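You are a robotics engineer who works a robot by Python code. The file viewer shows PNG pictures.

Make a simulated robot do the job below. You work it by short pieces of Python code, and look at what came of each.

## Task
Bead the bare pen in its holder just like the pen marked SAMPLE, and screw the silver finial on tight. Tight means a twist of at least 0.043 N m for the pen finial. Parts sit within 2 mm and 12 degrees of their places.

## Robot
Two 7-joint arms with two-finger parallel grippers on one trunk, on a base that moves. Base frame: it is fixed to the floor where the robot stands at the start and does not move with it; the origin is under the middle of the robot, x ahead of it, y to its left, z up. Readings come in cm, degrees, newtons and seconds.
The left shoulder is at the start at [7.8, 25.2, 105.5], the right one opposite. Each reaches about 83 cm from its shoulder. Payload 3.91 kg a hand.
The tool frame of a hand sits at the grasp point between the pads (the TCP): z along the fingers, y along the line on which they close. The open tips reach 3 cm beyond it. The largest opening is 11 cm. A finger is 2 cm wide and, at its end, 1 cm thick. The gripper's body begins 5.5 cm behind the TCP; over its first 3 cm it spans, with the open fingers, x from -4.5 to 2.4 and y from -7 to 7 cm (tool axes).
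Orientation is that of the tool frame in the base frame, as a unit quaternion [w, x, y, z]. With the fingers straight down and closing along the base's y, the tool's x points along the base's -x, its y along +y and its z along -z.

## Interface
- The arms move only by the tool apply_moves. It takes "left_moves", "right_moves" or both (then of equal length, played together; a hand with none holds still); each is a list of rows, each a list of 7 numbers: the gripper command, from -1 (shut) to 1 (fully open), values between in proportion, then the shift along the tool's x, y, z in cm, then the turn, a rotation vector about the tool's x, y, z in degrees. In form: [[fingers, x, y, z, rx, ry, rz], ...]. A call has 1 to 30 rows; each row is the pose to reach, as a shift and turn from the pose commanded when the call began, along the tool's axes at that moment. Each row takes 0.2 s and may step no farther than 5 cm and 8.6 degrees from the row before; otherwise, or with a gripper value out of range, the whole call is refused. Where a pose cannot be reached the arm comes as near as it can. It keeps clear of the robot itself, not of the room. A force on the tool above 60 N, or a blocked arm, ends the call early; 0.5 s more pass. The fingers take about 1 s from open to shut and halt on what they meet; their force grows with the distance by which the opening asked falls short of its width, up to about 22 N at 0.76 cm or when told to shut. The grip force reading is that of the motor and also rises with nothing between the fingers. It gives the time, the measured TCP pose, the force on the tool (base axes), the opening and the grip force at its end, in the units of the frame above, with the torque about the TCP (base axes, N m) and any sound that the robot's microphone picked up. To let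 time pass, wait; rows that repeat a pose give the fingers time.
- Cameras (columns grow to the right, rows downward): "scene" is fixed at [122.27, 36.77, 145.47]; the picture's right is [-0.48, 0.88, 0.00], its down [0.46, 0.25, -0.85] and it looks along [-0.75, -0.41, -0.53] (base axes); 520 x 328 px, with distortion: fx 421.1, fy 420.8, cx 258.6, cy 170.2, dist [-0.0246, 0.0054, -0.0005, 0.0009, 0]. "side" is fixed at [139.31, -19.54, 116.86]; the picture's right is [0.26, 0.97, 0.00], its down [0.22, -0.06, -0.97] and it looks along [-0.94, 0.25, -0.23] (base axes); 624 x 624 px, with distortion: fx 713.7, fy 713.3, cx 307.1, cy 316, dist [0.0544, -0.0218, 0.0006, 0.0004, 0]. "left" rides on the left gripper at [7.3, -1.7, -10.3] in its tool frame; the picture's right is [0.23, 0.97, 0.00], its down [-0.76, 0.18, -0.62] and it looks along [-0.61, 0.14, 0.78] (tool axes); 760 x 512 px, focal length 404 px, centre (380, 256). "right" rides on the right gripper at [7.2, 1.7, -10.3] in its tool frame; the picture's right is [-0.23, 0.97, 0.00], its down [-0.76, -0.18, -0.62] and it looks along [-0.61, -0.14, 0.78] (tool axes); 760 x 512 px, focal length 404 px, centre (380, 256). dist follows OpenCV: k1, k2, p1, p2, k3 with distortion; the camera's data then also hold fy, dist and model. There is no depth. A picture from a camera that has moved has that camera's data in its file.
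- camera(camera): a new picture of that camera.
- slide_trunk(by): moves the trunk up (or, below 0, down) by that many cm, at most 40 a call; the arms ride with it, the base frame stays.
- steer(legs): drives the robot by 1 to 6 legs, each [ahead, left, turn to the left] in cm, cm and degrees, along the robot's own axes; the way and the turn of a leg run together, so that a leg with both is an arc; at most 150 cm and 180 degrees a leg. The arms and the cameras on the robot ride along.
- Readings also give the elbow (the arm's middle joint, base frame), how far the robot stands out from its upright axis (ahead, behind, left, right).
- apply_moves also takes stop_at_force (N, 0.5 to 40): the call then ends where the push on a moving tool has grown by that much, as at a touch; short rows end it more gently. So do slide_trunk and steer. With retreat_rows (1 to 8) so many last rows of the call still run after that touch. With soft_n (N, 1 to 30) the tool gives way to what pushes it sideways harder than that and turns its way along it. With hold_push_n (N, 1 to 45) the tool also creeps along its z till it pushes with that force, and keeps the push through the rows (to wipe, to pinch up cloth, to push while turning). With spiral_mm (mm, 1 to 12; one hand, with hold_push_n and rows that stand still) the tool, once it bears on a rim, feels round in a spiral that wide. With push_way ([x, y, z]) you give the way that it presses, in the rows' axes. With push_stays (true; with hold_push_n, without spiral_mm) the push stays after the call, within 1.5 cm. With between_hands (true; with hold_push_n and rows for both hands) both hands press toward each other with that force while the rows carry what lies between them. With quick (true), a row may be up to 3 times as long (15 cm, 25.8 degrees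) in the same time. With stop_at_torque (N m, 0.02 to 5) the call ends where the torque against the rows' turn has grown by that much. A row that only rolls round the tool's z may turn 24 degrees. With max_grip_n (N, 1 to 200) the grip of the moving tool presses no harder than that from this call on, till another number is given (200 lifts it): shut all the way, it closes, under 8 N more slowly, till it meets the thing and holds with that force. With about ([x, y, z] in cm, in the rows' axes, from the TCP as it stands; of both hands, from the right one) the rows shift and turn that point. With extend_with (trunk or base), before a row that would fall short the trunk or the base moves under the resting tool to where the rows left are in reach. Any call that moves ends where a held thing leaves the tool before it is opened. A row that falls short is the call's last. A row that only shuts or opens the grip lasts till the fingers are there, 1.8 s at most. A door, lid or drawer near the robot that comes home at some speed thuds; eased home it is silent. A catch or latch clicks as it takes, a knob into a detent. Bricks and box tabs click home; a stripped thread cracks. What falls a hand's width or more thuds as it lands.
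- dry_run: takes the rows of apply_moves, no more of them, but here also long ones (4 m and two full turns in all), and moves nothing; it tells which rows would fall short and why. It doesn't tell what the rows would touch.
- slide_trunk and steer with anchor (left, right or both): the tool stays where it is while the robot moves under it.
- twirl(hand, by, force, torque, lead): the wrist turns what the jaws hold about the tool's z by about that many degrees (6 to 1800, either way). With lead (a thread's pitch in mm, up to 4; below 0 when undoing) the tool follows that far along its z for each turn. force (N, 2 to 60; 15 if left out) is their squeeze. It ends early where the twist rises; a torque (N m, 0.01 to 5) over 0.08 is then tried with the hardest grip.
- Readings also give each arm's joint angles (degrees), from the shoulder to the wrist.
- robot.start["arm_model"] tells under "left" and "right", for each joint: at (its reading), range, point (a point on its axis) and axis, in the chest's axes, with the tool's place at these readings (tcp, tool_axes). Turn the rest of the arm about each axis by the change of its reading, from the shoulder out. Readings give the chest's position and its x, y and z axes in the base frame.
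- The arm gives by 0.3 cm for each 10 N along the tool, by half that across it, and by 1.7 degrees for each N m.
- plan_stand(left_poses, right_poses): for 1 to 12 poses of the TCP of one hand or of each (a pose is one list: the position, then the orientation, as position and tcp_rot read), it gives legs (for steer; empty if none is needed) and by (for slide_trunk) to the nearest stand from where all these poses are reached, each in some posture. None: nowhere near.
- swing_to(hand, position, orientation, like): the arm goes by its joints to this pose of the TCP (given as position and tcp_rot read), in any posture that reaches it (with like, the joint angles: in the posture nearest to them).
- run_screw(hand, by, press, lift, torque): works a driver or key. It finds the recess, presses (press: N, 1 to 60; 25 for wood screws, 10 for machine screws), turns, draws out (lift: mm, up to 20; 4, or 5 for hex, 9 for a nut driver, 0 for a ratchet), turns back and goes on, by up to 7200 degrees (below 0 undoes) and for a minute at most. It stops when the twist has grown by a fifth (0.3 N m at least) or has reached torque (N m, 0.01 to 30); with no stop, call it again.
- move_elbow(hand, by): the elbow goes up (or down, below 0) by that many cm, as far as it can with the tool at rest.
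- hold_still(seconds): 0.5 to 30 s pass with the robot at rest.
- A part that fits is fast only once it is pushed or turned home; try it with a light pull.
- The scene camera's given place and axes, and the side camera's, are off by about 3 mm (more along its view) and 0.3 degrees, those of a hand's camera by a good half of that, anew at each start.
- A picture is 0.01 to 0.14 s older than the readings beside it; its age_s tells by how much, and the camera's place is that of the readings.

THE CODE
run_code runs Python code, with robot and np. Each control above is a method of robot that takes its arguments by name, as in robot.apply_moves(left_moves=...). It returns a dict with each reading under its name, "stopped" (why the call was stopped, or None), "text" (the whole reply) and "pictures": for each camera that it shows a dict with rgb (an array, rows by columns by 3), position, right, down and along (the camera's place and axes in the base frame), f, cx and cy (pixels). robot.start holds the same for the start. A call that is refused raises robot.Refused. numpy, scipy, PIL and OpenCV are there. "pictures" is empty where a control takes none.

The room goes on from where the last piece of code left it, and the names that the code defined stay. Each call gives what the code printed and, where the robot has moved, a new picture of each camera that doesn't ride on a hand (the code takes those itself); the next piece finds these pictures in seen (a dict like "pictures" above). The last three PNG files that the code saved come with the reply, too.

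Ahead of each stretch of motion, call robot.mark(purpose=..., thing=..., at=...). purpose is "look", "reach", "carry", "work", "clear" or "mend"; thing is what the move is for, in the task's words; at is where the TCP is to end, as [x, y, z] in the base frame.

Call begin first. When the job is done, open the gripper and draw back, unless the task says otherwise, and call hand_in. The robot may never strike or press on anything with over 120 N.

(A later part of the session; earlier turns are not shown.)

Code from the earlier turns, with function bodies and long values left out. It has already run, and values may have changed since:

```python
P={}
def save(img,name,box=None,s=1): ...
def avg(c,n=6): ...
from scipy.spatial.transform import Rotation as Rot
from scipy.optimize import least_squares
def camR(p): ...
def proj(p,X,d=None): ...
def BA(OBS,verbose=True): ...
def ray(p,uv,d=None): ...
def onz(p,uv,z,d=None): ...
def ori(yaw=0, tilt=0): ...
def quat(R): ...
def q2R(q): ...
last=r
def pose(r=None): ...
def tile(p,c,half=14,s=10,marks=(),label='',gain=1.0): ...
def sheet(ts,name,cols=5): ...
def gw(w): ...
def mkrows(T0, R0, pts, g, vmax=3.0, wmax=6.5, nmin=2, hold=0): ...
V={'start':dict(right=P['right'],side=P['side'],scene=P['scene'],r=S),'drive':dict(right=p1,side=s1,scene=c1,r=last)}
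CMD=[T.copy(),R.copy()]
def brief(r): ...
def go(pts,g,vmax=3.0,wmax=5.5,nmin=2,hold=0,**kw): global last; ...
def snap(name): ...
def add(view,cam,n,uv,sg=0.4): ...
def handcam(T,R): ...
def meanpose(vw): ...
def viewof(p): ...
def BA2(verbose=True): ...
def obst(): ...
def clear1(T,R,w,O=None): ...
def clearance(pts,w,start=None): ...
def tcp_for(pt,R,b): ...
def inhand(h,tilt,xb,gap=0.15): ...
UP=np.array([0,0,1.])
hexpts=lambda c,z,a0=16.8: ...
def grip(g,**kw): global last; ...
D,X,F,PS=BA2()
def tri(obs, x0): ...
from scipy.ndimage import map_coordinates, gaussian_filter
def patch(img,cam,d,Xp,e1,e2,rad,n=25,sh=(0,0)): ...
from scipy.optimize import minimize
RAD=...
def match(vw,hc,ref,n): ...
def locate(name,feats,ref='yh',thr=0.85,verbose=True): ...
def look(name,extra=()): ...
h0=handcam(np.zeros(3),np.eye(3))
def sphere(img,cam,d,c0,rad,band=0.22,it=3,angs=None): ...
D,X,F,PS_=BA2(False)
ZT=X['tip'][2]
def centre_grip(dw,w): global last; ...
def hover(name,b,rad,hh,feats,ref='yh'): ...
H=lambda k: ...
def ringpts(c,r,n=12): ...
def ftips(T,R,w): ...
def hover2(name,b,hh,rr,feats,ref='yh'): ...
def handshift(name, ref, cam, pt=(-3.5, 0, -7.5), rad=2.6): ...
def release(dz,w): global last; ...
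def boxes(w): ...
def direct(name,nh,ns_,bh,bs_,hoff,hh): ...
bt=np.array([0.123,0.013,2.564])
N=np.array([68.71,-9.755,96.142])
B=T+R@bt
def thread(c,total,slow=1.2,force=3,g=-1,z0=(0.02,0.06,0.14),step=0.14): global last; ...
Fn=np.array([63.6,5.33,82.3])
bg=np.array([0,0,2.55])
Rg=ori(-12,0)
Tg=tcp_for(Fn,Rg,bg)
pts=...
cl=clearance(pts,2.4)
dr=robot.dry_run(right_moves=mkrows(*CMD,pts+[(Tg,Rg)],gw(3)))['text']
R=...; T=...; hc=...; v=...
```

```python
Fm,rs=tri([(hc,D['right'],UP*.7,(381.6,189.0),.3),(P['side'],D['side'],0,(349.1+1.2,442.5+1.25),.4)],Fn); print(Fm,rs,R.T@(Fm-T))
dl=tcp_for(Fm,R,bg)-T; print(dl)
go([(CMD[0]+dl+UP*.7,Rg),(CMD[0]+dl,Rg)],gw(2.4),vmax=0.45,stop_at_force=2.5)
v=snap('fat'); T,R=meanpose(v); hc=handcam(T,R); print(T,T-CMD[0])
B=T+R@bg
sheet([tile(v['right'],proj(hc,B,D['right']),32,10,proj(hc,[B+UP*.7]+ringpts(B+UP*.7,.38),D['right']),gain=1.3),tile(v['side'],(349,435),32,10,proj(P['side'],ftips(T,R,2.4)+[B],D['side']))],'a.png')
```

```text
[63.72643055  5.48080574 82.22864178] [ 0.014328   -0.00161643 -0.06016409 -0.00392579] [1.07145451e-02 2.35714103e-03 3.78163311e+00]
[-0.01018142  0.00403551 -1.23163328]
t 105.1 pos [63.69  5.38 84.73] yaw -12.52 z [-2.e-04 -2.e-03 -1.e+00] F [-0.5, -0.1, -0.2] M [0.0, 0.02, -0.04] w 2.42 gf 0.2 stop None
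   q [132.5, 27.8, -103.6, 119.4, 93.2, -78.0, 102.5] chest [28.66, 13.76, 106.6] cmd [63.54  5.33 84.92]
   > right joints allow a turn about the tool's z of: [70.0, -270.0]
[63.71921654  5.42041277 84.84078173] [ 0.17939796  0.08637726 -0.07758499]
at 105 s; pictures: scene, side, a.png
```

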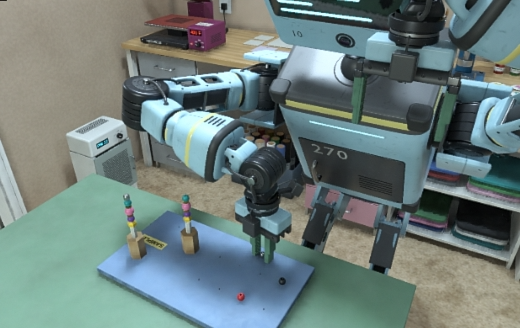

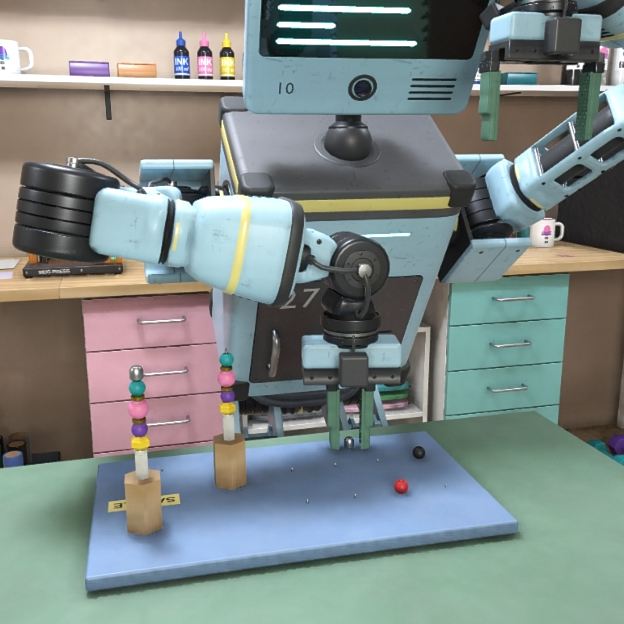

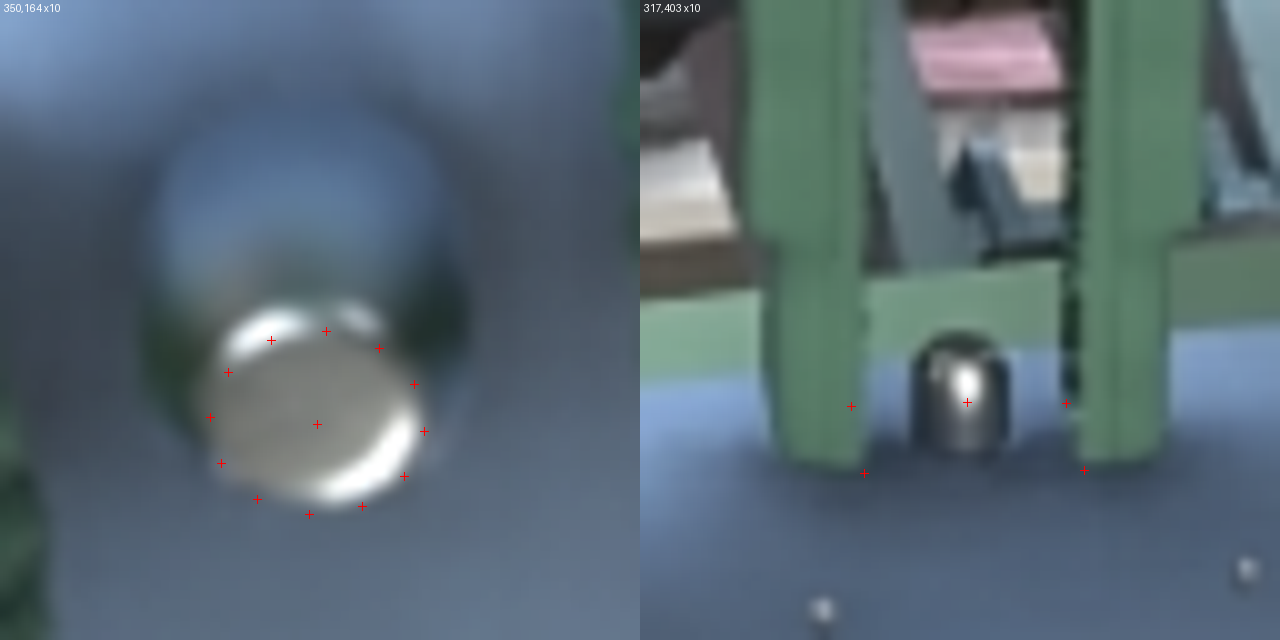

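```python
centre_grip(R[:,0]*0.045,2.0)
v=snap('fgrip'); T,R=meanpose(v); hc=handcam(T,R); B=T+R@bg
sheet([tile(v['right'],proj(hc,B,D['right']),32,10,proj(hc,[B+UP*.66]+ringpts(B+UP*.66,.38),D['right']),gain=1.3)],'b.png')
bf=np.array([0.0,0.01,2.55])
Rp=ori(-10,0); Th=tcp_for(np.r_[N[:2],ZT+0.66+1.0],Rp,bf)-np.array([.11,0.0,-0.14])
pts=[(CMD[0]+np.array([0,0,3.5]),Rg),(np.array([65.0,1.0,96.5]),ori(-11)),(Th+np.array([-0.6,1.7,2.0]),Rp),(Th+UP*1.2,Rp),(Th+UP*.6,Rp),(Th,Rp)]
cl=clearance(pts,1.4); print(cl)
if 0.9<last['right_gripper_width']<1.4:
    robot.mark(purpose='carry',thing='silver finial',at=tcp_for(np.r_[N[:2],97.0],Rp,bf).round(2).tolist())
    go(pts,-1,vmax=1.6,wmax=4.5)
    v=snap('fh'); T,R=locate('fh',['p1','p2','p5','p6','p7','red'],'th',thr=.8); hc=handcam(T,R); B=T+R@bf; print(B-N-UP*(.38+.66),handshift('fh','th','side'))
    sheet([tile(v['right'],(380,180),40,9,list(proj(hc,[N,N+UP*.38,B+UP*.66],D['right'])),gain=1.15),tile(v['side'],(225,340),17,21,proj(P['side'],[N,N+UP*.38,B],D['side']),gain=1.2)],'a.png')
```

```text
t 106.3 pos [63.62  5.44 84.66] yaw -12.52 z [-2.e-04 -2.e-03 -1.e+00] F [-0.3, -0.1, -0.8] M [-0.03, 0.03, 0.02] w 1.11 gf 21.4 stop None
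   q [132.5, 27.9, -103.6, 119.7, 93.2, -78.0, 102.6] chest [28.66, 13.76, 106.6] cmd [63.5   5.34 84.92]
   > right joints allow a turn about the tool's z of: [70.0, -270.0]
{'f+': (1.52, 29), 'f-': (1.59, 29), 'F+': (4.27, 29), 'F-': (4.29, 29), 'body': (7.27, 12), 'box': (9.41, 13), 'wrist': (10.11, 0), 'cam': (13.46, 29)}
t 111.6 pos [ 68.69  -9.63 100.72] yaw -10.44 z [ 4.e-04  4.e-03 -1.e+00] F [-0.1, 0.1, 0.8] M [-0.03, 0.01, 0.01] w 1.15 gf 22.4 stop None
   q [145.7, 50.0, -93.5, 111.6, 109.1, -97.5, 72.6] chest [28.66, 13.75, 106.63] cmd [ 68.6   -9.76 100.89]
   > right joints allow a turn about the tool's z of: [100.0, -250.0]
locate [('p1', np.float64(0.92)), ('p2', np.float64(1.0)), ('p6', np.float64(0.99)), ('p7', np.float64(0.99)), ('red', np.float64(1.0))] res [ 0.1  0.1  0.1 -0.1 -0.2 -0.   0.   0.1 -0.1 -0.1] d [ 0.062 -0.082 -0.029 -0.098 -0.035 -0.033] T [ 68.698  -9.731 100.724] T-cmd [ 0.099  0.034 -0.168]
[-0.0099484   0.03770009  0.9919161 ] (array([-0.98,  1.06]), np.float64(0.996))
at 112 s; pictures: scene, side, b.png, a.png
```

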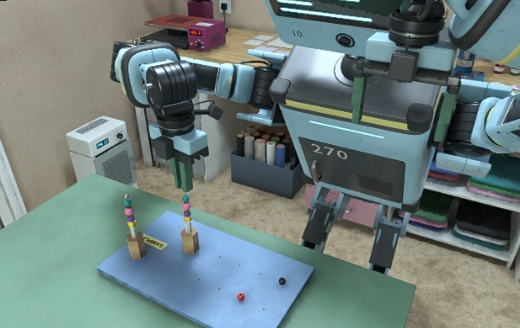

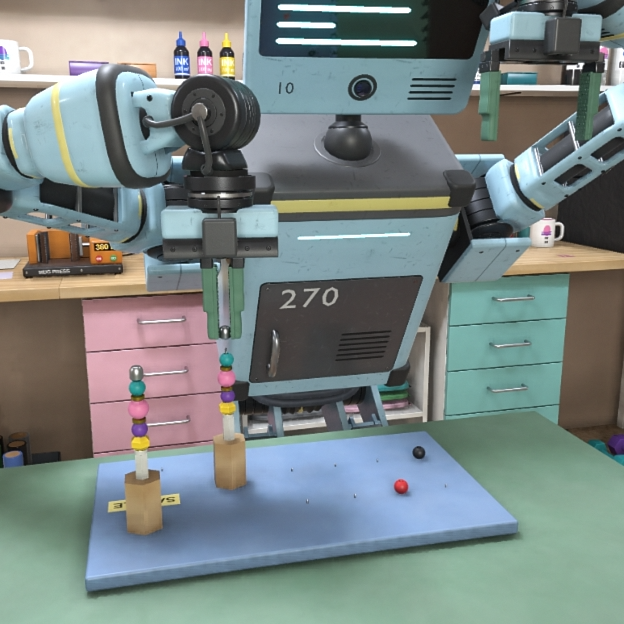

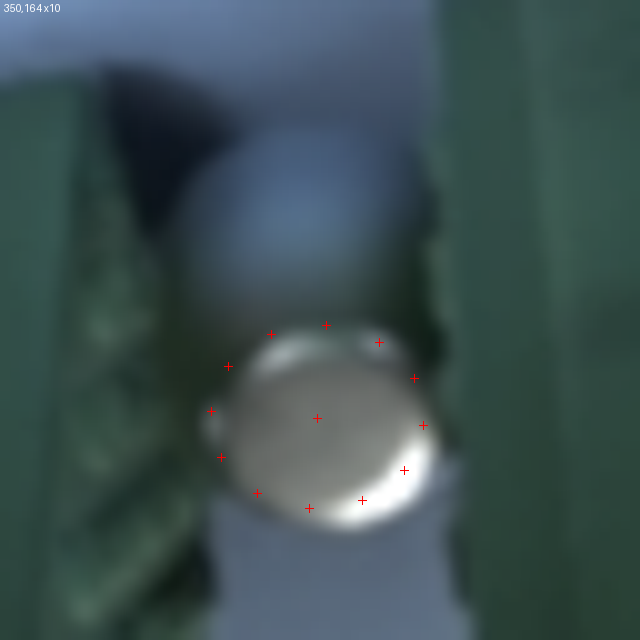

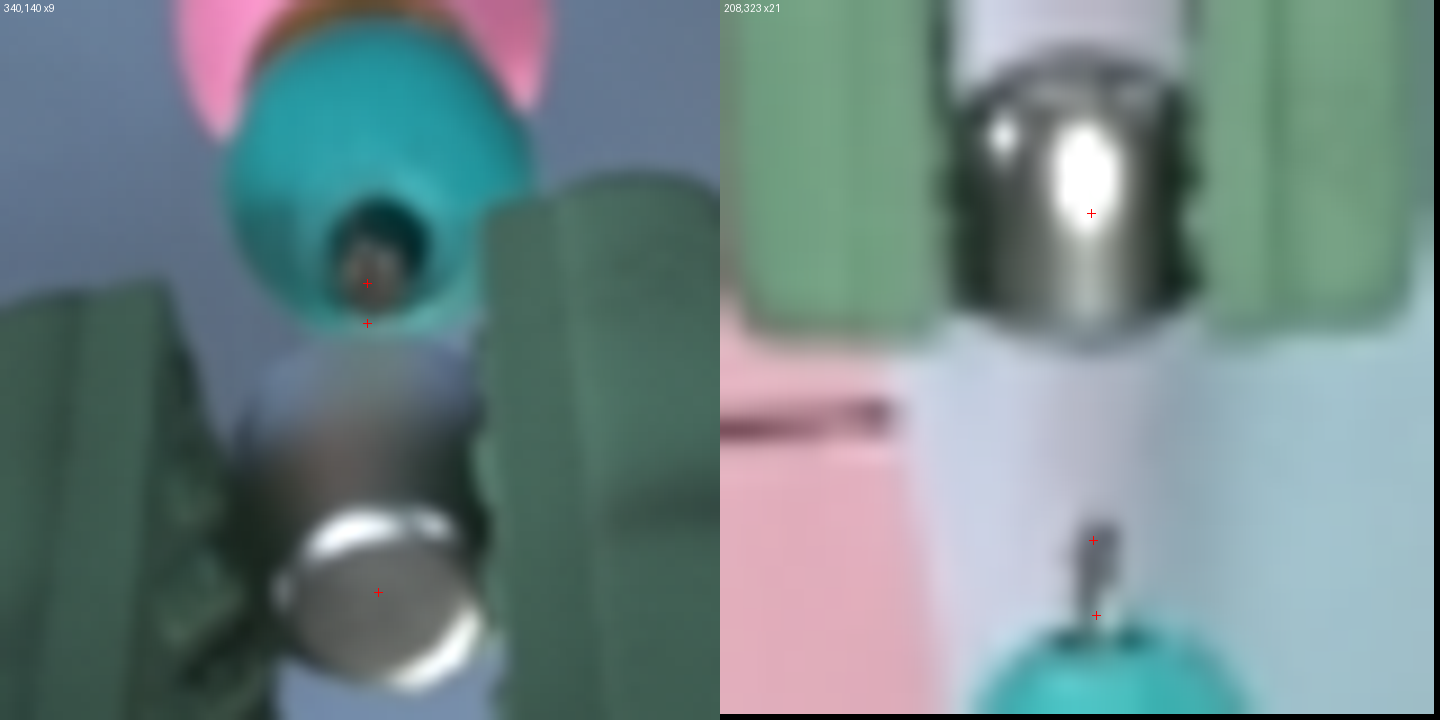

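```python
Np,r1=tri([(hc,D['right'],0,(340+373/9,140+291/9),.3),(P['side'],D['side'],0,(208+376/21,323+527/21),.3)],N)
Bf,r2=tri([(hc,D['right'],UP*.65,(340+378/9,140+600/9),.3),(P['side'],D['side'],0,(208+360/21,323+195/21),.3)],B)
print(Np,r1,Bf,r2,R.T@(Bf-T),'OFF',Bf-UP*.65-Np)
sheet([tile(v['right'],(381,168),14,24,gain=1.6),tile(v['scene'],proj(P['scene'],Np,D['scene']),12,28,proj(P['scene'],[Np,Bf]+ftips(T,R,1.15),D['scene']),gain=1.1)],'a.png')
for ref in['g1h','g1h2','th2']: print(ref,handshift('fh',ref,'side'),handshift('fh',ref,'scene'))
```

```text
[68.56432829 -9.6752384  96.5426541 ] [-0.57146891  0.15132617  1.51675169  0.13450693] [68.6874172  -9.72219246 98.26068346] [-0.51861716  0.14357953  1.53504115  0.17011727] [0.01154358 0.00302605 2.46322299] OFF [ 0.12308891 -0.04695407  1.06802936]
g1h (array([-0.94,  0.69]), np.float64(0.997)) (array([-0.66,  0.18]), np.float64(0.968))
g1h2 (array([-1.17,  0.74]), np.float64(0.983)) (array([-0.85,  0.11]), np.float64(0.938))
th2 (array([-0.64,  0.27]), np.float64(0.989)) (array([-0.54, -0.18]), np.float64(0.949))
at 112 s; pictures: a.png
```

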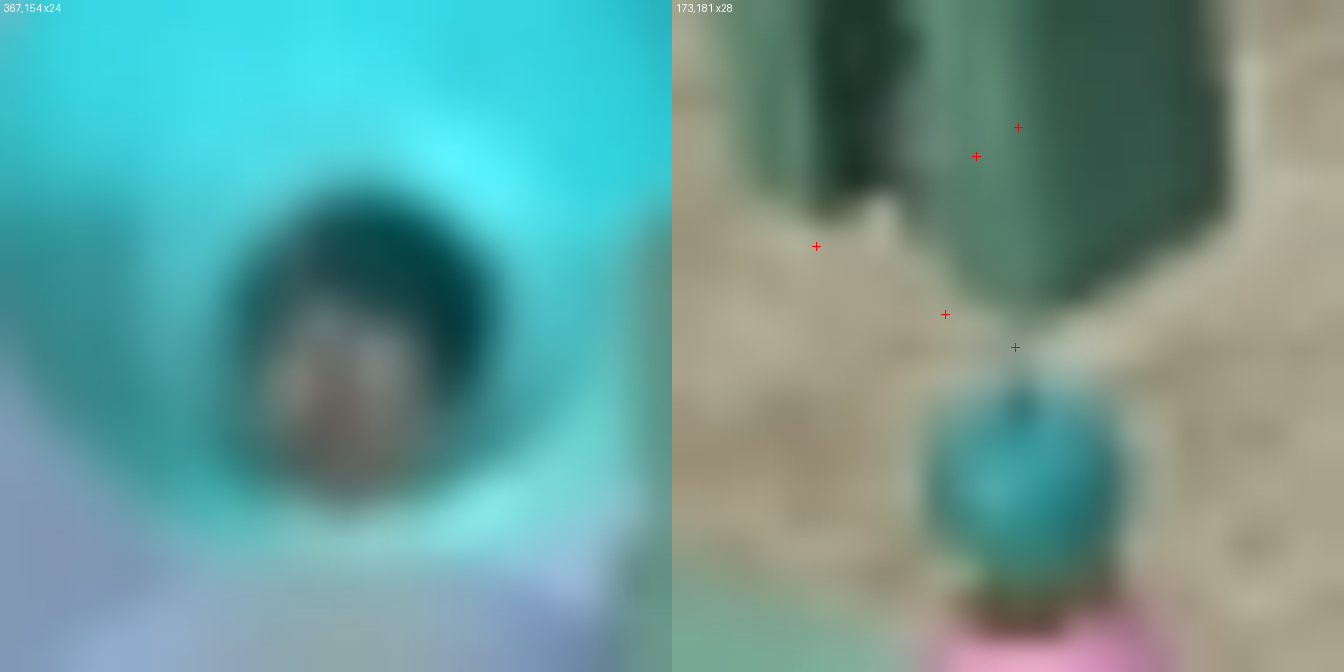

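```python
bf=np.array([0.01,0.003,2.465]); OFF0=np.array([0.09,-0.052,1.07])
X['bteal']=onz(hc,(382.1,166.6),96.05,D['right']); print(X['bteal'],Bf)
X['bteal2']=X['bteal']-UP*.63+np.array([-0.45,0.12,-0.25]); RAD['bteal2']=0.5
X['bpink2']=onz(hc,(380.5,137),93.4,D['right']); RAD['bpink2']=1.1
go([(CMD[0]+np.array([-0.085,0.05,-0.25]),CMD[1]),(CMD[0]+np.array([-0.085,0.05,-0.87]),CMD[1])],-1,vmax=0.22)
def relmove(name,ref,feats):
    # shift of the held part since view ref: hand-camera features and the hand as seen by both fixed cameras
    T,R=locate(name,feats,ref,thr=.8,verbose=False); vw=V[name]; hc=handcam(T,R)
    ob=[(n,)+match(vw,hc,ref,n) for n in feats]; ob=[o for o in ob if o[2]>.85]
    fx=[]
    for cam,pt,rad,sg in(('side',(-3.5,0,-7.5),2.6,.12),('side',(-1,0,0.5),1.3,.2),('scene',(-3.5,0,-7.5),2.6,.2)):
        sh,sc=handshift(name,ref,cam,pt,rad); fx.append((cam,np.array(pt,float),proj(P[cam],T+R@np.array(pt,float),D[cam])+sh,np.array([sg,sg*(4 if rad<2 else 1)])))
    def pz(x): return T+x[:3],Rot.from_rotvec(np.radians(x[3:])).as_matrix()@R
    def res(x):
        t,r=pz(x); h=handcam(t,r); o=[x/np.array([.15]*3+[.3]*3)]
        for n,uv,_ in ob: o.append((proj(h,X[n],D['right'])-uv)/0.25)
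        for cam,pt,uv,sg in fx: o.append((proj(P[cam],t+r@pt,D[cam])-uv)/sg)
        return np.concatenate(o)
    s=least_squares(res,np.zeros(6),loss='soft_l1'); PS[name]=pz(s.x); T,R=PS[name]; T0,R0=PS[ref]
    print([(o[0],round(float(o[2]),2)) for o in ob],s.fun[6:].round(1),s.x.round(3))
    return T+R@bf-(T0+R0@bf)
FF=['p1','p2','p6','p7','red','bteal2','bpink2']
v=snap('fh2'); d=relmove('fh2','fh',FF); print('moved',d,'OFF',OFF0+d)
sheet([tile(v['right'],(380,180),40,9,gain=1.15),tile(v['side'],(225,345),17,21,gain=1.2)],'a.png')
```

```text
[68.57164385 -9.63840736 96.05      ] [68.6874172  -9.72219246 98.26068346]
t 113.1 pos [68.65 -9.57 99.76] yaw -10.44 z [ 4.e-04  4.e-03 -1.e+00] F [-1.1, 0.9, -0.7] M [-0.01, -0.03, 0.0] w 1.15 gf 22.3 stop None
   q [144.8, 50.3, -93.7, 112.5, 108.3, -96.7, 73.0] chest [28.66, 13.76, 106.63] cmd [ 68.51  -9.71 100.02]
   > right joints allow a turn about the tool's z of: [100.0, -250.0]
[('p1', 0.98), ('p2', 0.94), ('p6', 0.97), ('p7', 0.99), ('red', 1.0), ('bteal2', 0.97), ('bpink2', 0.96)] [ 0.8 -0.5 -0.1  0.7  0.6 -0.9 -0.3  0.1  0.3  0.2 -1.5  0.5 -1.  -0.4
 -1.3 -0.  -1.  -0.1  1.1  0.5] [-0.027  0.042  0.065 -0.163 -0.053  0.001]
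moved [-0.09001377  0.17943568 -0.77424132] OFF [-1.37705576e-05  1.27435679e-01  2.95758677e-01]
at 113 s; pictures: scene, side, a.png
```

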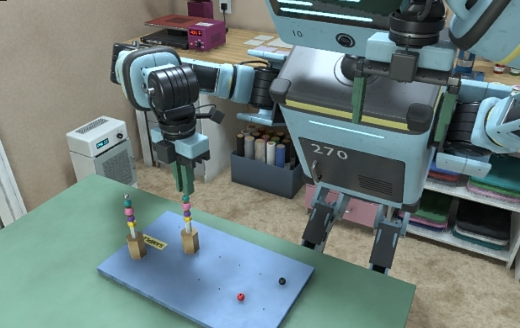

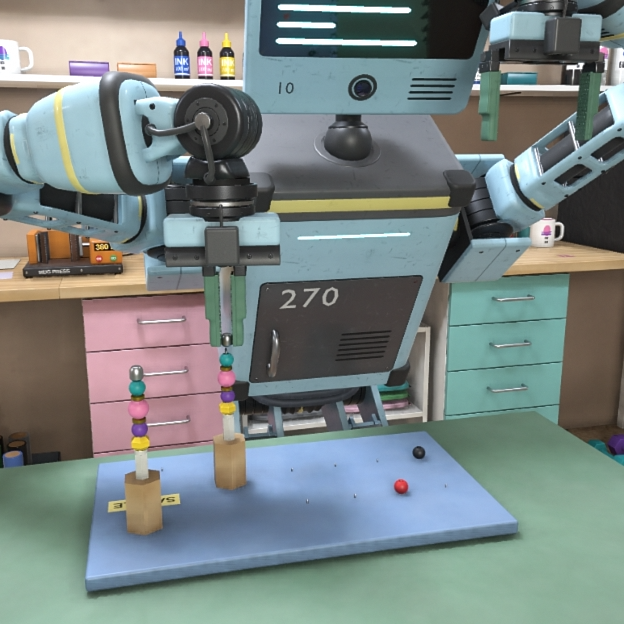

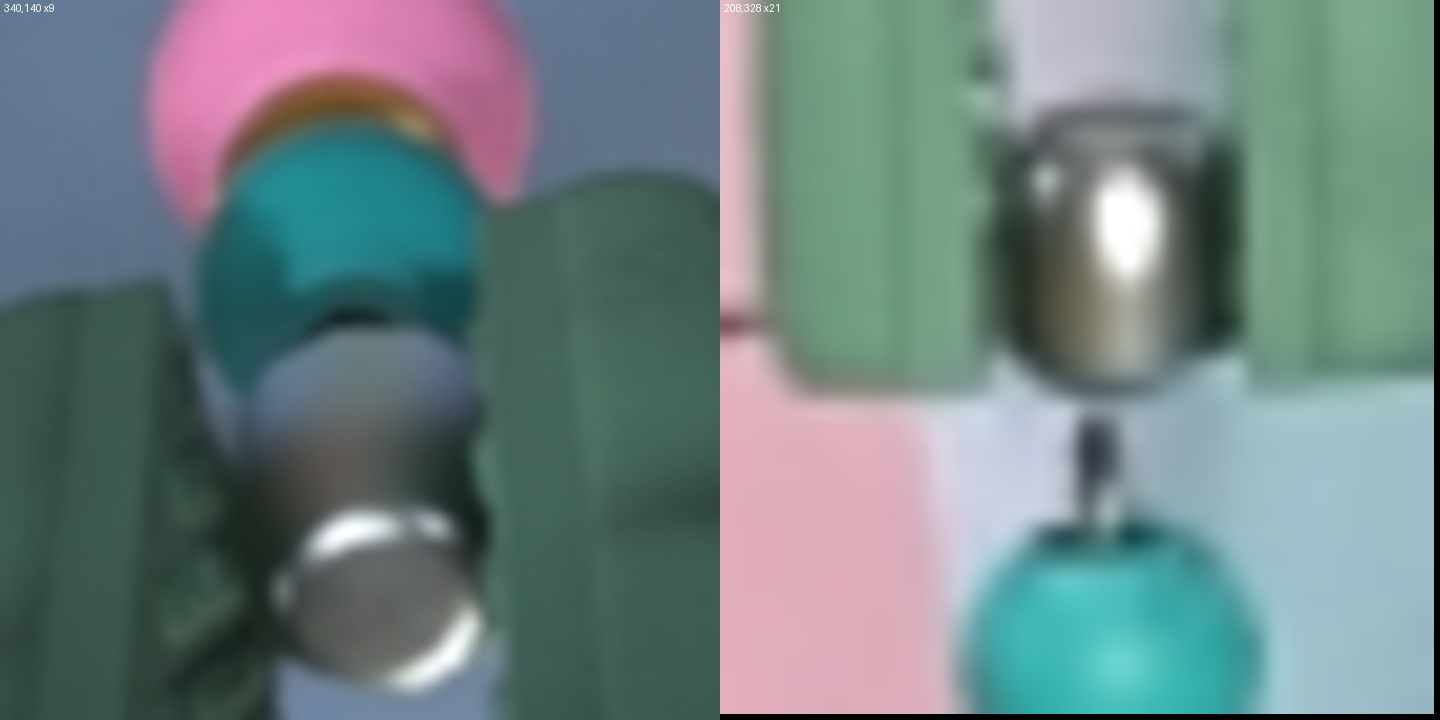

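```python
go([(CMD[0]+np.array([0,-0.08,-0.12]),CMD[1])],-1,nmin=2)
v=snap('fh3'); d=relmove('fh3','fh',FF); print('moved',d,'OFF',OFF0+d)
sheet([tile(v['right'],(380,180),40,9,gain=1.15),tile(v['side'],(225,345),17,21,gain=1.2)],'a.png')
```

```text
t 113.7 pos [68.62 -9.83 99.78] yaw -10.44 z [ 4.e-04  4.e-03 -1.e+00] F [0.5, -0.1, 0.2] M [-0.02, 0.0, 0.04] w 1.15 gf 21.4 stop None
   q [144.7, 50.7, -93.7, 112.7, 108.1, -96.7, 72.9] chest [28.66, 13.75, 106.63] cmd [68.51 -9.79 99.9 ]
   > right joints allow a turn about the tool's z of: [100.0, -250.0]
[('p1', 0.97), ('p2', 0.98), ('p6', 0.99), ('p7', 0.99), ('red', 1.0), ('bteal2', 0.98), ('bpink2', 0.96)] [ 0.3 -0.2  0.   0.2  0.   0.2 -0.1 -0.3  0.   0.1 -0.1  0.3 -0.5 -0.6
 -0.1  0.3 -0.8 -0.4  0.7 -0.4] [-0.002  0.015  0.018 -0.055  0.007 -0.003]
moved [-0.10445449 -0.03116215 -0.91170194] OFF [-0.01445449 -0.08316215  0.15829806]
at 114 s; pictures: scene, side, a.png
```

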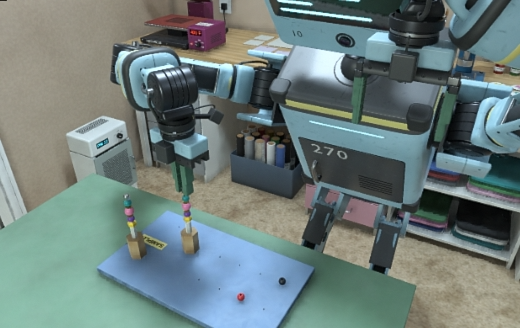

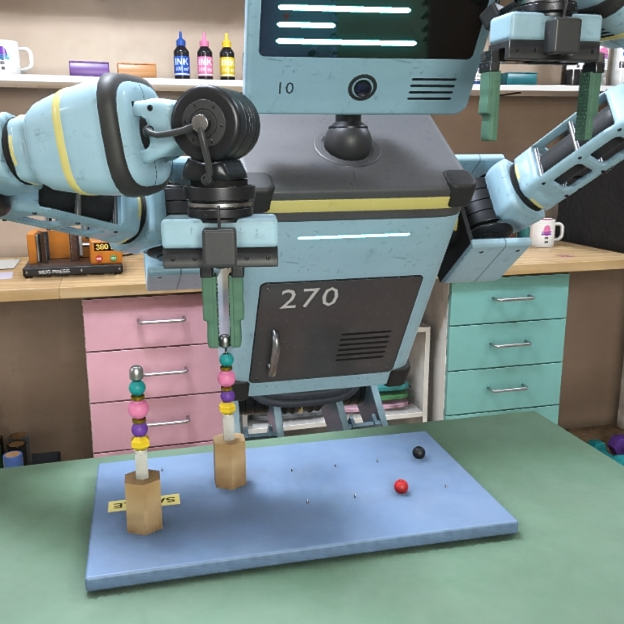

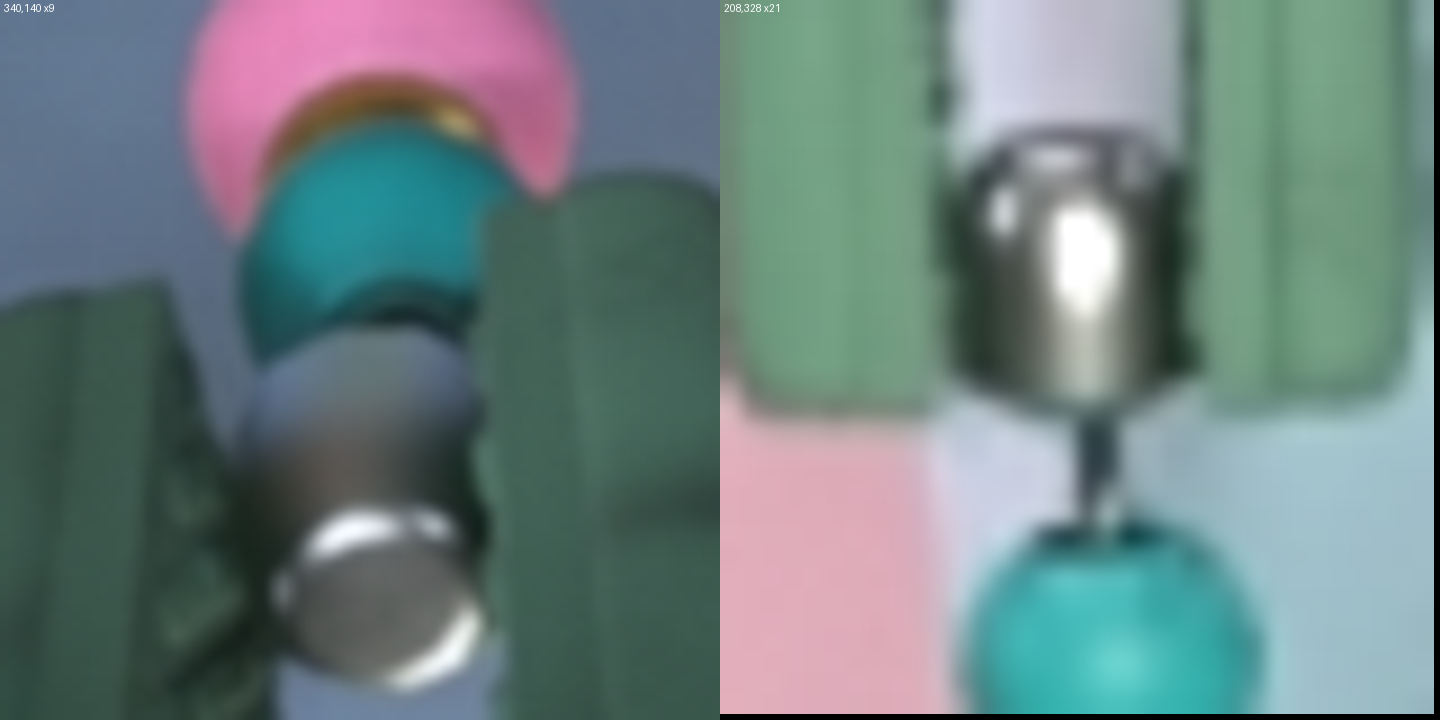

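```python
def rowsw(ds,g=-1,**kw):
    global last
    last=robot.apply_moves(right_moves=[[g]+[float(x) for x in CMD[1].T@np.array(d)]+[0,0,0] for d in ds],**kw)
    if last['stopped'] or 'hold_push_n' in kw: CMD[0]=pose(last)[0]
    else: CMD[0]=CMD[0]+np.array(ds[-1])
    brief(last)
rowsw([[0,0.15,0],[0,0.12,-0.01],[0,0.08,-0.03]])
v=snap('fh4'); d=relmove('fh4','fh',FF); print('moved',d,'OFF',OFF0+d)
sheet([tile(v['right'],(380,180),40,9,gain=1.15),tile(v['side'],(225,345),17,21,gain=1.2)],'a.png')
```

```text
t 114.4 pos [68.51 -9.59 99.7 ] yaw -10.44 z [ 4.e-04  4.e-03 -1.e+00] F [0.7, 0.5, 0.1] M [0.0, 0.0, 0.0] w 1.15 gf 21.7 stop None
   q [144.7, 50.5, -93.7, 112.6, 108.2, -96.7, 73.0] chest [28.66, 13.76, 106.63] cmd [68.51 -9.71 99.87]
   > right joints allow a turn about the tool's z of: [100.0, -250.0]
[('p1', 0.98), ('p2', 0.96), ('p6', 0.99), ('p7', 0.99), ('red', 1.0), ('bteal2', 0.98), ('bpink2', 0.96)] [ 0.8 -1.   0.   1.5  0.1 -0.1 -0.1 -0.3  0.1  0.1 -0.9  0.4 -1.2 -0.3
 -1.1  0.1 -0.8 -0.3  1.  -0.1] [-0.005  0.022  0.022 -0.077 -0.002 -0.003]
moved [-0.06898846  0.08634216 -0.91171777] OFF [0.02101154 0.03434216 0.15828223]
at 114 s; pictures: scene, side, a.png
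```

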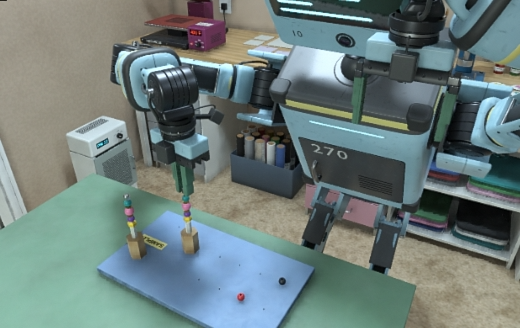

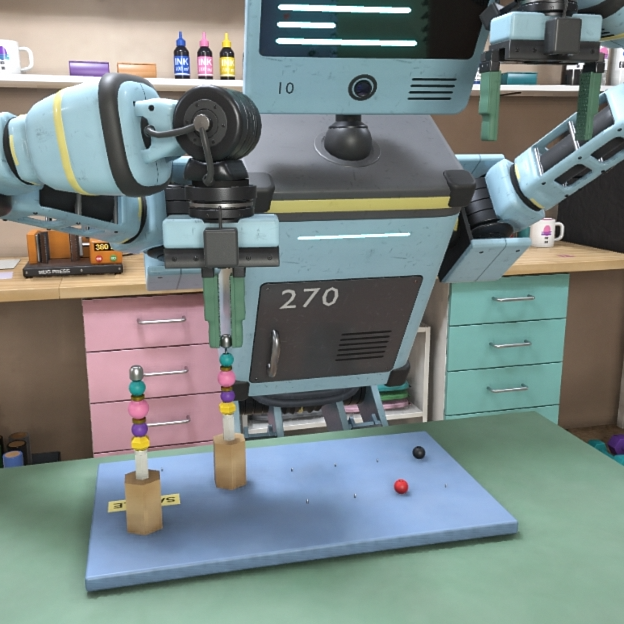

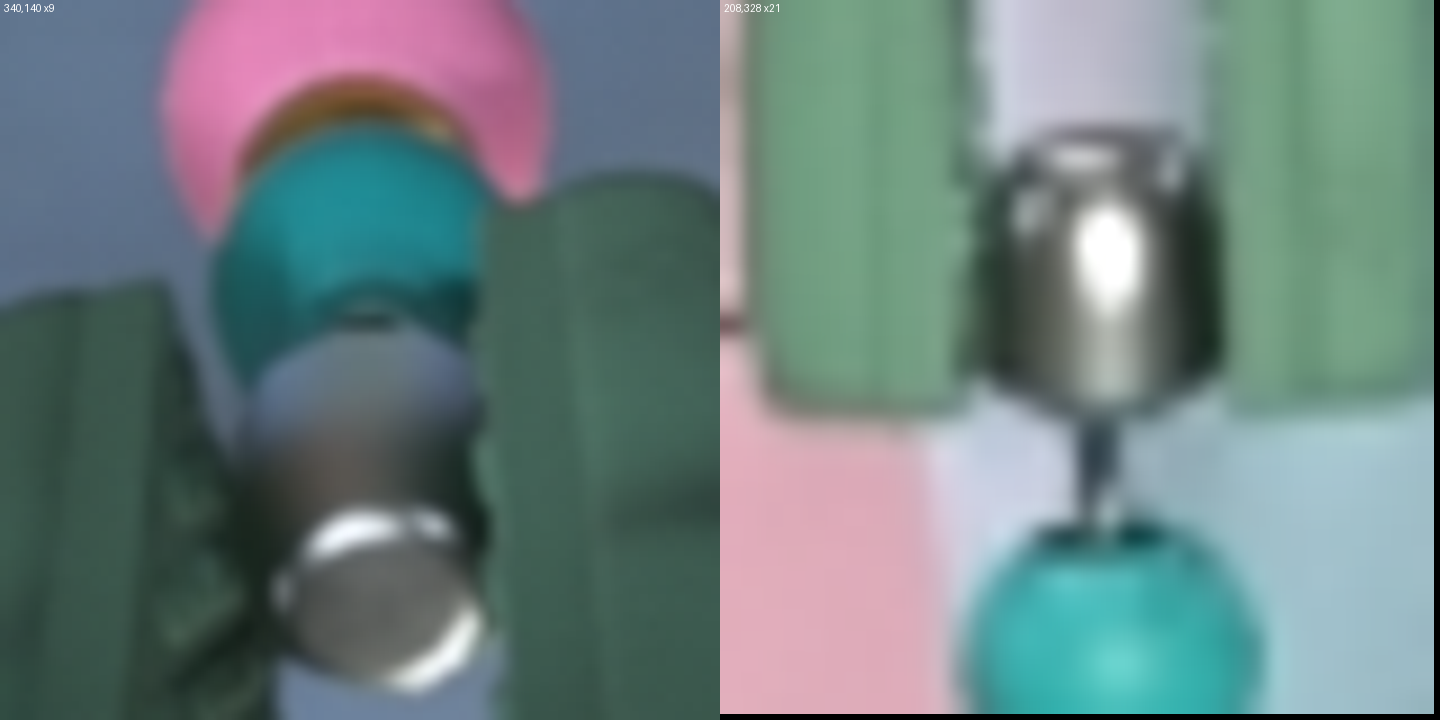

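```python
rowsw([[-0.005,-0.012,-0.04],[-0.01,-0.02,-0.08]]+[[-0.01,-0.02,-z] for z in np.arange(0.12,0.66,0.04)],stop_at_force=2.0)
def fcheck(name):
    v=snap(name); d=relmove(name,'fh',FF); print('moved',d,'OFF',OFF0+d)
    sheet([tile(v['right'],(380,180),40,9,gain=1.15),tile(v['side'],(225,345),17,21,gain=1.2)],'a.png')
fcheck('fon')
```

```text
t 116.9 pos [68.53 -9.7  99.46] yaw -10.44 z [ 4.e-04  4.e-03 -1.e+00] F [0.5, -0.6, -0.5] M [-0.01, 0.0, 0.01] w 1.15 gf 22.2 stop stopped in row 10 (right hand): the force on the tool changed by as much as was asked; the commanded pose now lies on the row's line, as far along as the tool got
   q [144.4, 50.7, -93.7, 112.9, 107.9, -96.5, 73.1] chest [28.66, 13.76, 106.63] cmd [68.53 -9.7  99.46]
   > right joints allow a turn about the tool's z of: [100.0, -250.0]
   > stopped in row 10 (right hand): the force on the tool changed by as much as was asked; the commanded pose now lies on the row's line, as far along as the tool got
[('p1', 0.96), ('p2', 0.97), ('p6', 0.98), ('p7', 0.99), ('red', 1.0), ('bteal2', 0.96), ('bpink2', 0.94)] [ 0.8 -0.5 -1.1  0.5 -0.2 -0.3 -0.1 -0.2 -0.3 -0.2  1.1  0.2  0.4 -0.
  1.4  0.4 -0.1 -0.4 -0.4  1.1] [-0.005  0.003  0.029 -0.024  0.03  -0.024]
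moved [-0.07900628  0.03622265 -1.15440204] OFF [ 0.01099372 -0.01577735 -0.08440204]
at 117 s; pictures: scene, side, a.png
```

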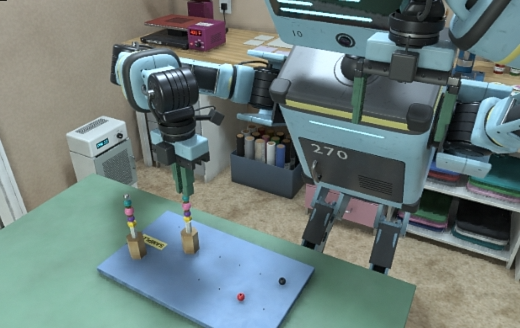

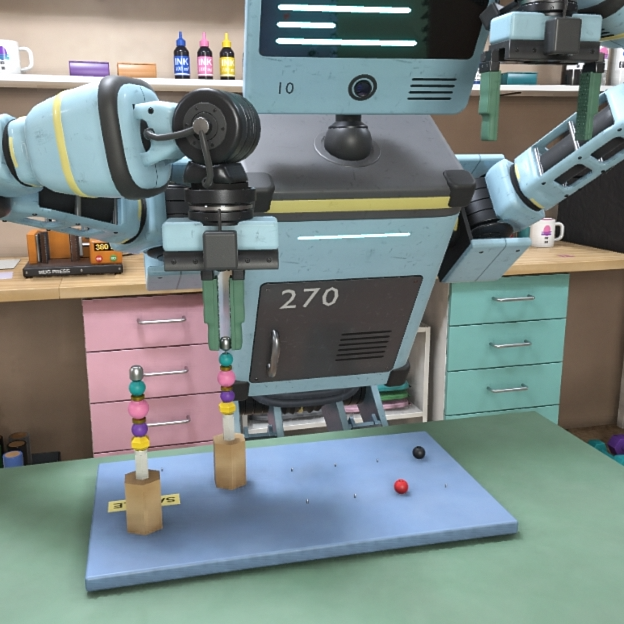

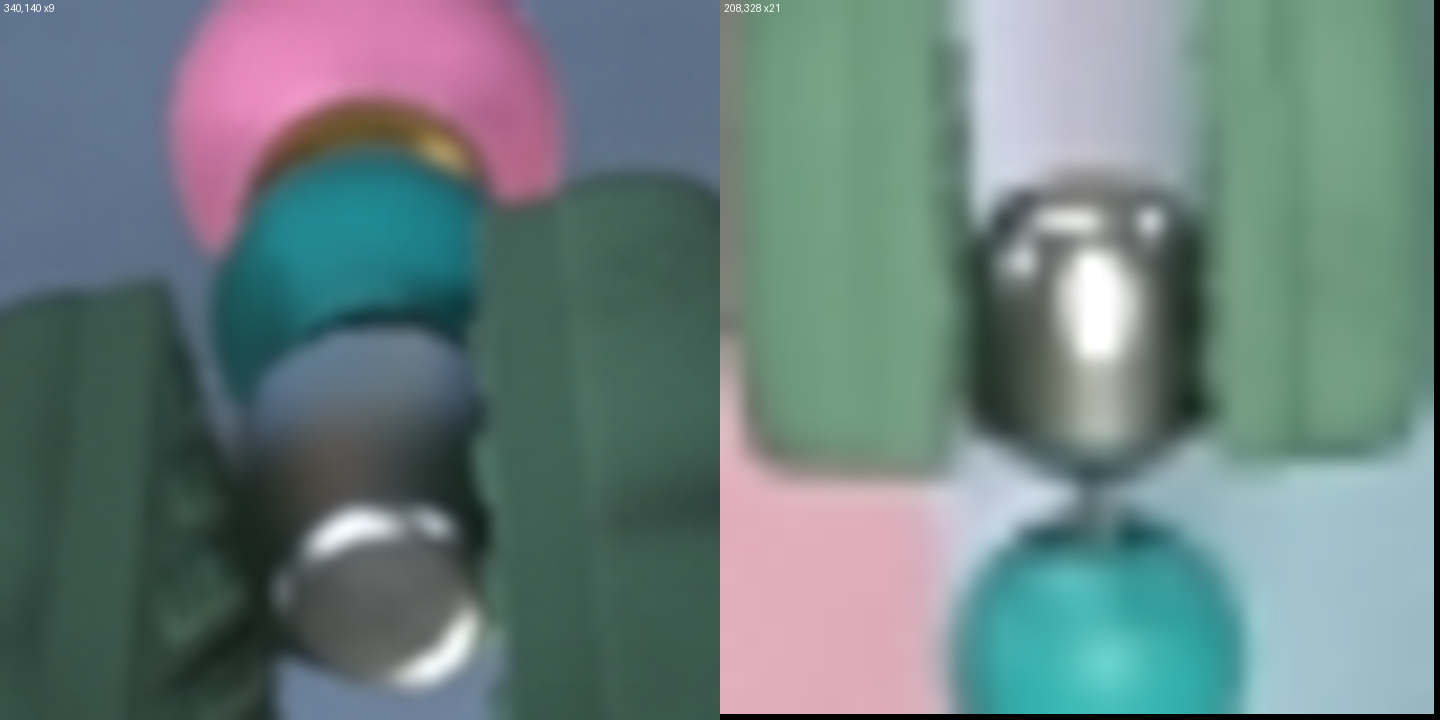

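```python
robot.mark(purpose='work',thing='silver finial',at=[68.55,-9.7,99.1])
def roll(total,step=20,g=-1,**kw):
    global last
    n=int(np.ceil(abs(total)/step)); a=np.linspace(0,total,n+1)[1:]
    last=robot.apply_moves(right_moves=[[g,0,0,0,0,0,float(x)] for x in a],**kw); CMD[0],CMD[1]=pose(last); brief(last)
roll(-180,hold_push_n=2.5)
def flook(name):
    v=snap(name); sheet([tile(v['right'],(380,180),40,9,gain=1.15),tile(v['side'],(225,350),24,15,gain=1.2)],'a.png')
flook('fback')
```

```text
t 119.4 pos [68.57 -9.69 99.46] yaw 169.79 z [ 2.e-04  2.e-03 -1.e+00] F [2.0, 1.7, 0.8] M [-0.01, -0.07, 0.0] w 1.19 gf 21.6 stop None
   q [127.5, 49.3, -72.9, 113.0, 101.5, -107.7, -104.1] chest [28.68, 13.78, 106.63] cmd [68.57 -9.69 99.46]
   > right joints allow a turn about the tool's z of: [280.0, -70.0]
at 119 s; pictures: scene, side, a.png
```

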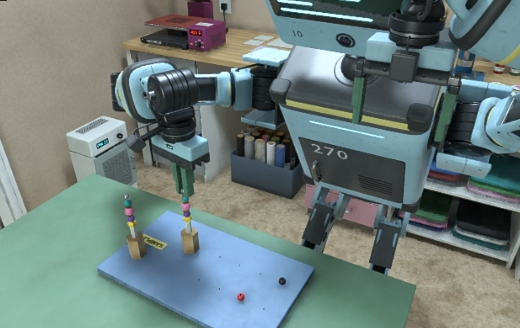

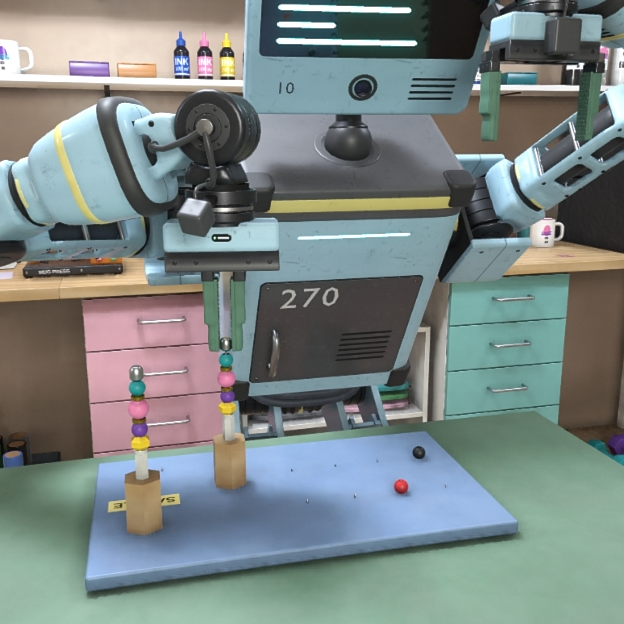

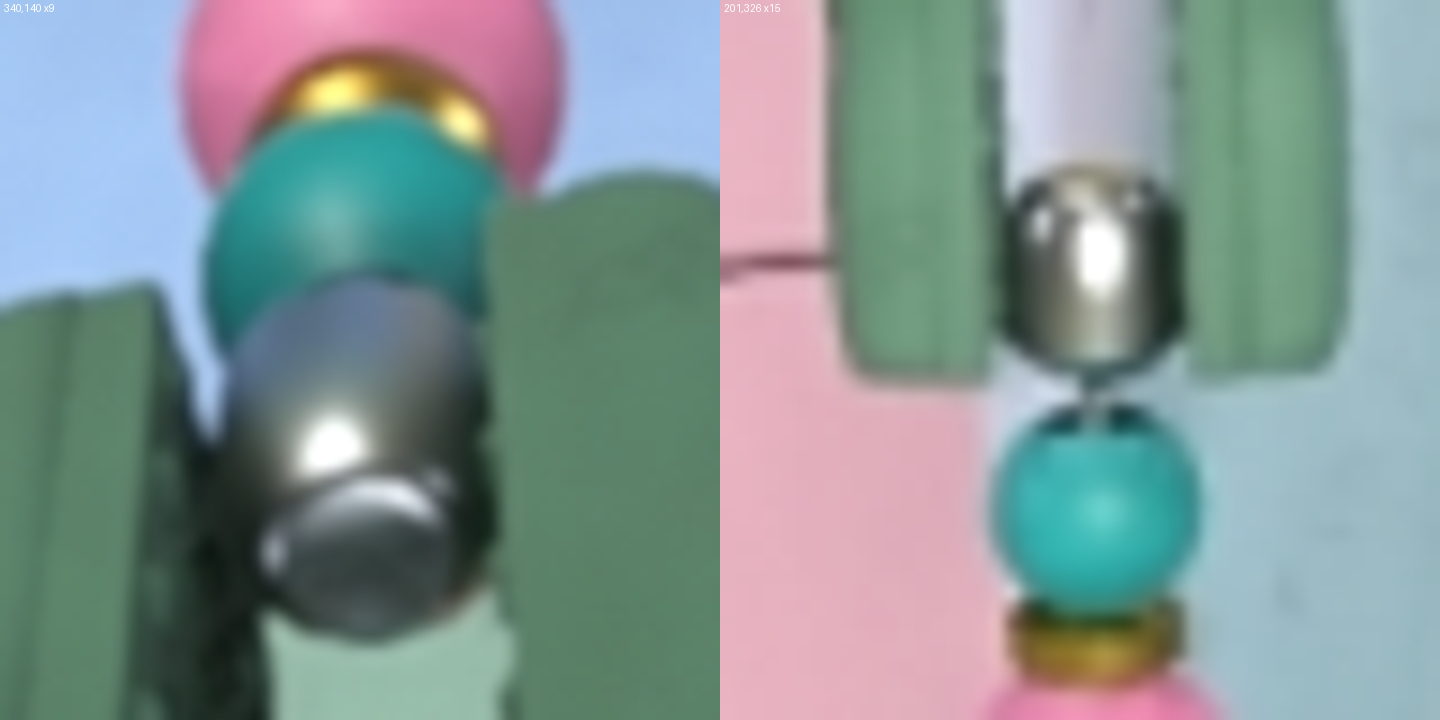

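```python
ts=[tile(V[k]['scene'],(184,186),16,18,gain=1.2) for k in('fon','fback')]+[tile(V[k]['side'],(225,335),32,9,gain=1.2) for k in('fon','fback')]
sheet(ts,'a.png',2)
def imshift(a,b,box):
    x0,y0,x1,y1=box; ia=gaussian_filter(a,(.7,.7,0)); ib=gaussian_filter(b,(.7,.7,0)); yy,xx=np.mgrid[y0:y1,x0:x1]
    ch=lambda im:im[...,1]/(im.sum(-1)+1)
    A=ch(ia)[y0:y1,x0:x1]; A=A-A.mean(); cb=ch(ib)
    def f(s):
        Bm=map_coordinates(cb,[yy+s[1],xx+s[0]],order=3); Bm=Bm-Bm.mean(); return -(A*Bm).sum()/np.linalg.norm(A)/np.linalg.norm(Bm)
    s=minimize(f,[0,0],method='Nelder-Mead',options=dict(xatol=.01,initial_simplex=[[0,0],[.7,0],[0,.7]])); return s.x.round(2),-s.fun
print(imshift(V['fon']['scene']['rgb'],V['fback']['scene']['rgb'],(171,178,197,194)),imshift(V['fon']['side']['rgb'],V['fback']['side']['rgb'],(198,310,252,352)))
save(V['fback']['right']['rgb'],'b.png',None,1.5)
for k,uv in(('fon',(340+378/9,140+598/9)),('fback',(340+362/9,140+558/9))):
    T,R=meanpose(V[k]); t,w=ray(h0,uv,D['right']); print(k,T,t+w*(1.815-t[2])/w[2])
print(last['right_elbow'])
```

```text
(array([-0.04, -0.29]), np.float64(0.9766105985412437)) (array([0.32, 1.01]), np.float64(0.9971516858079986))
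fon [68.53890969 -9.65774642 99.51078956] [0.01996122 0.01157557 1.815     ]
fback [68.66518576 -9.69463049 99.49641967] [ 0.21170189 -0.00872982  1.815     ]
[53.69, -34.9, 108.43]
at 119 s; pictures: a.png, b.png
```

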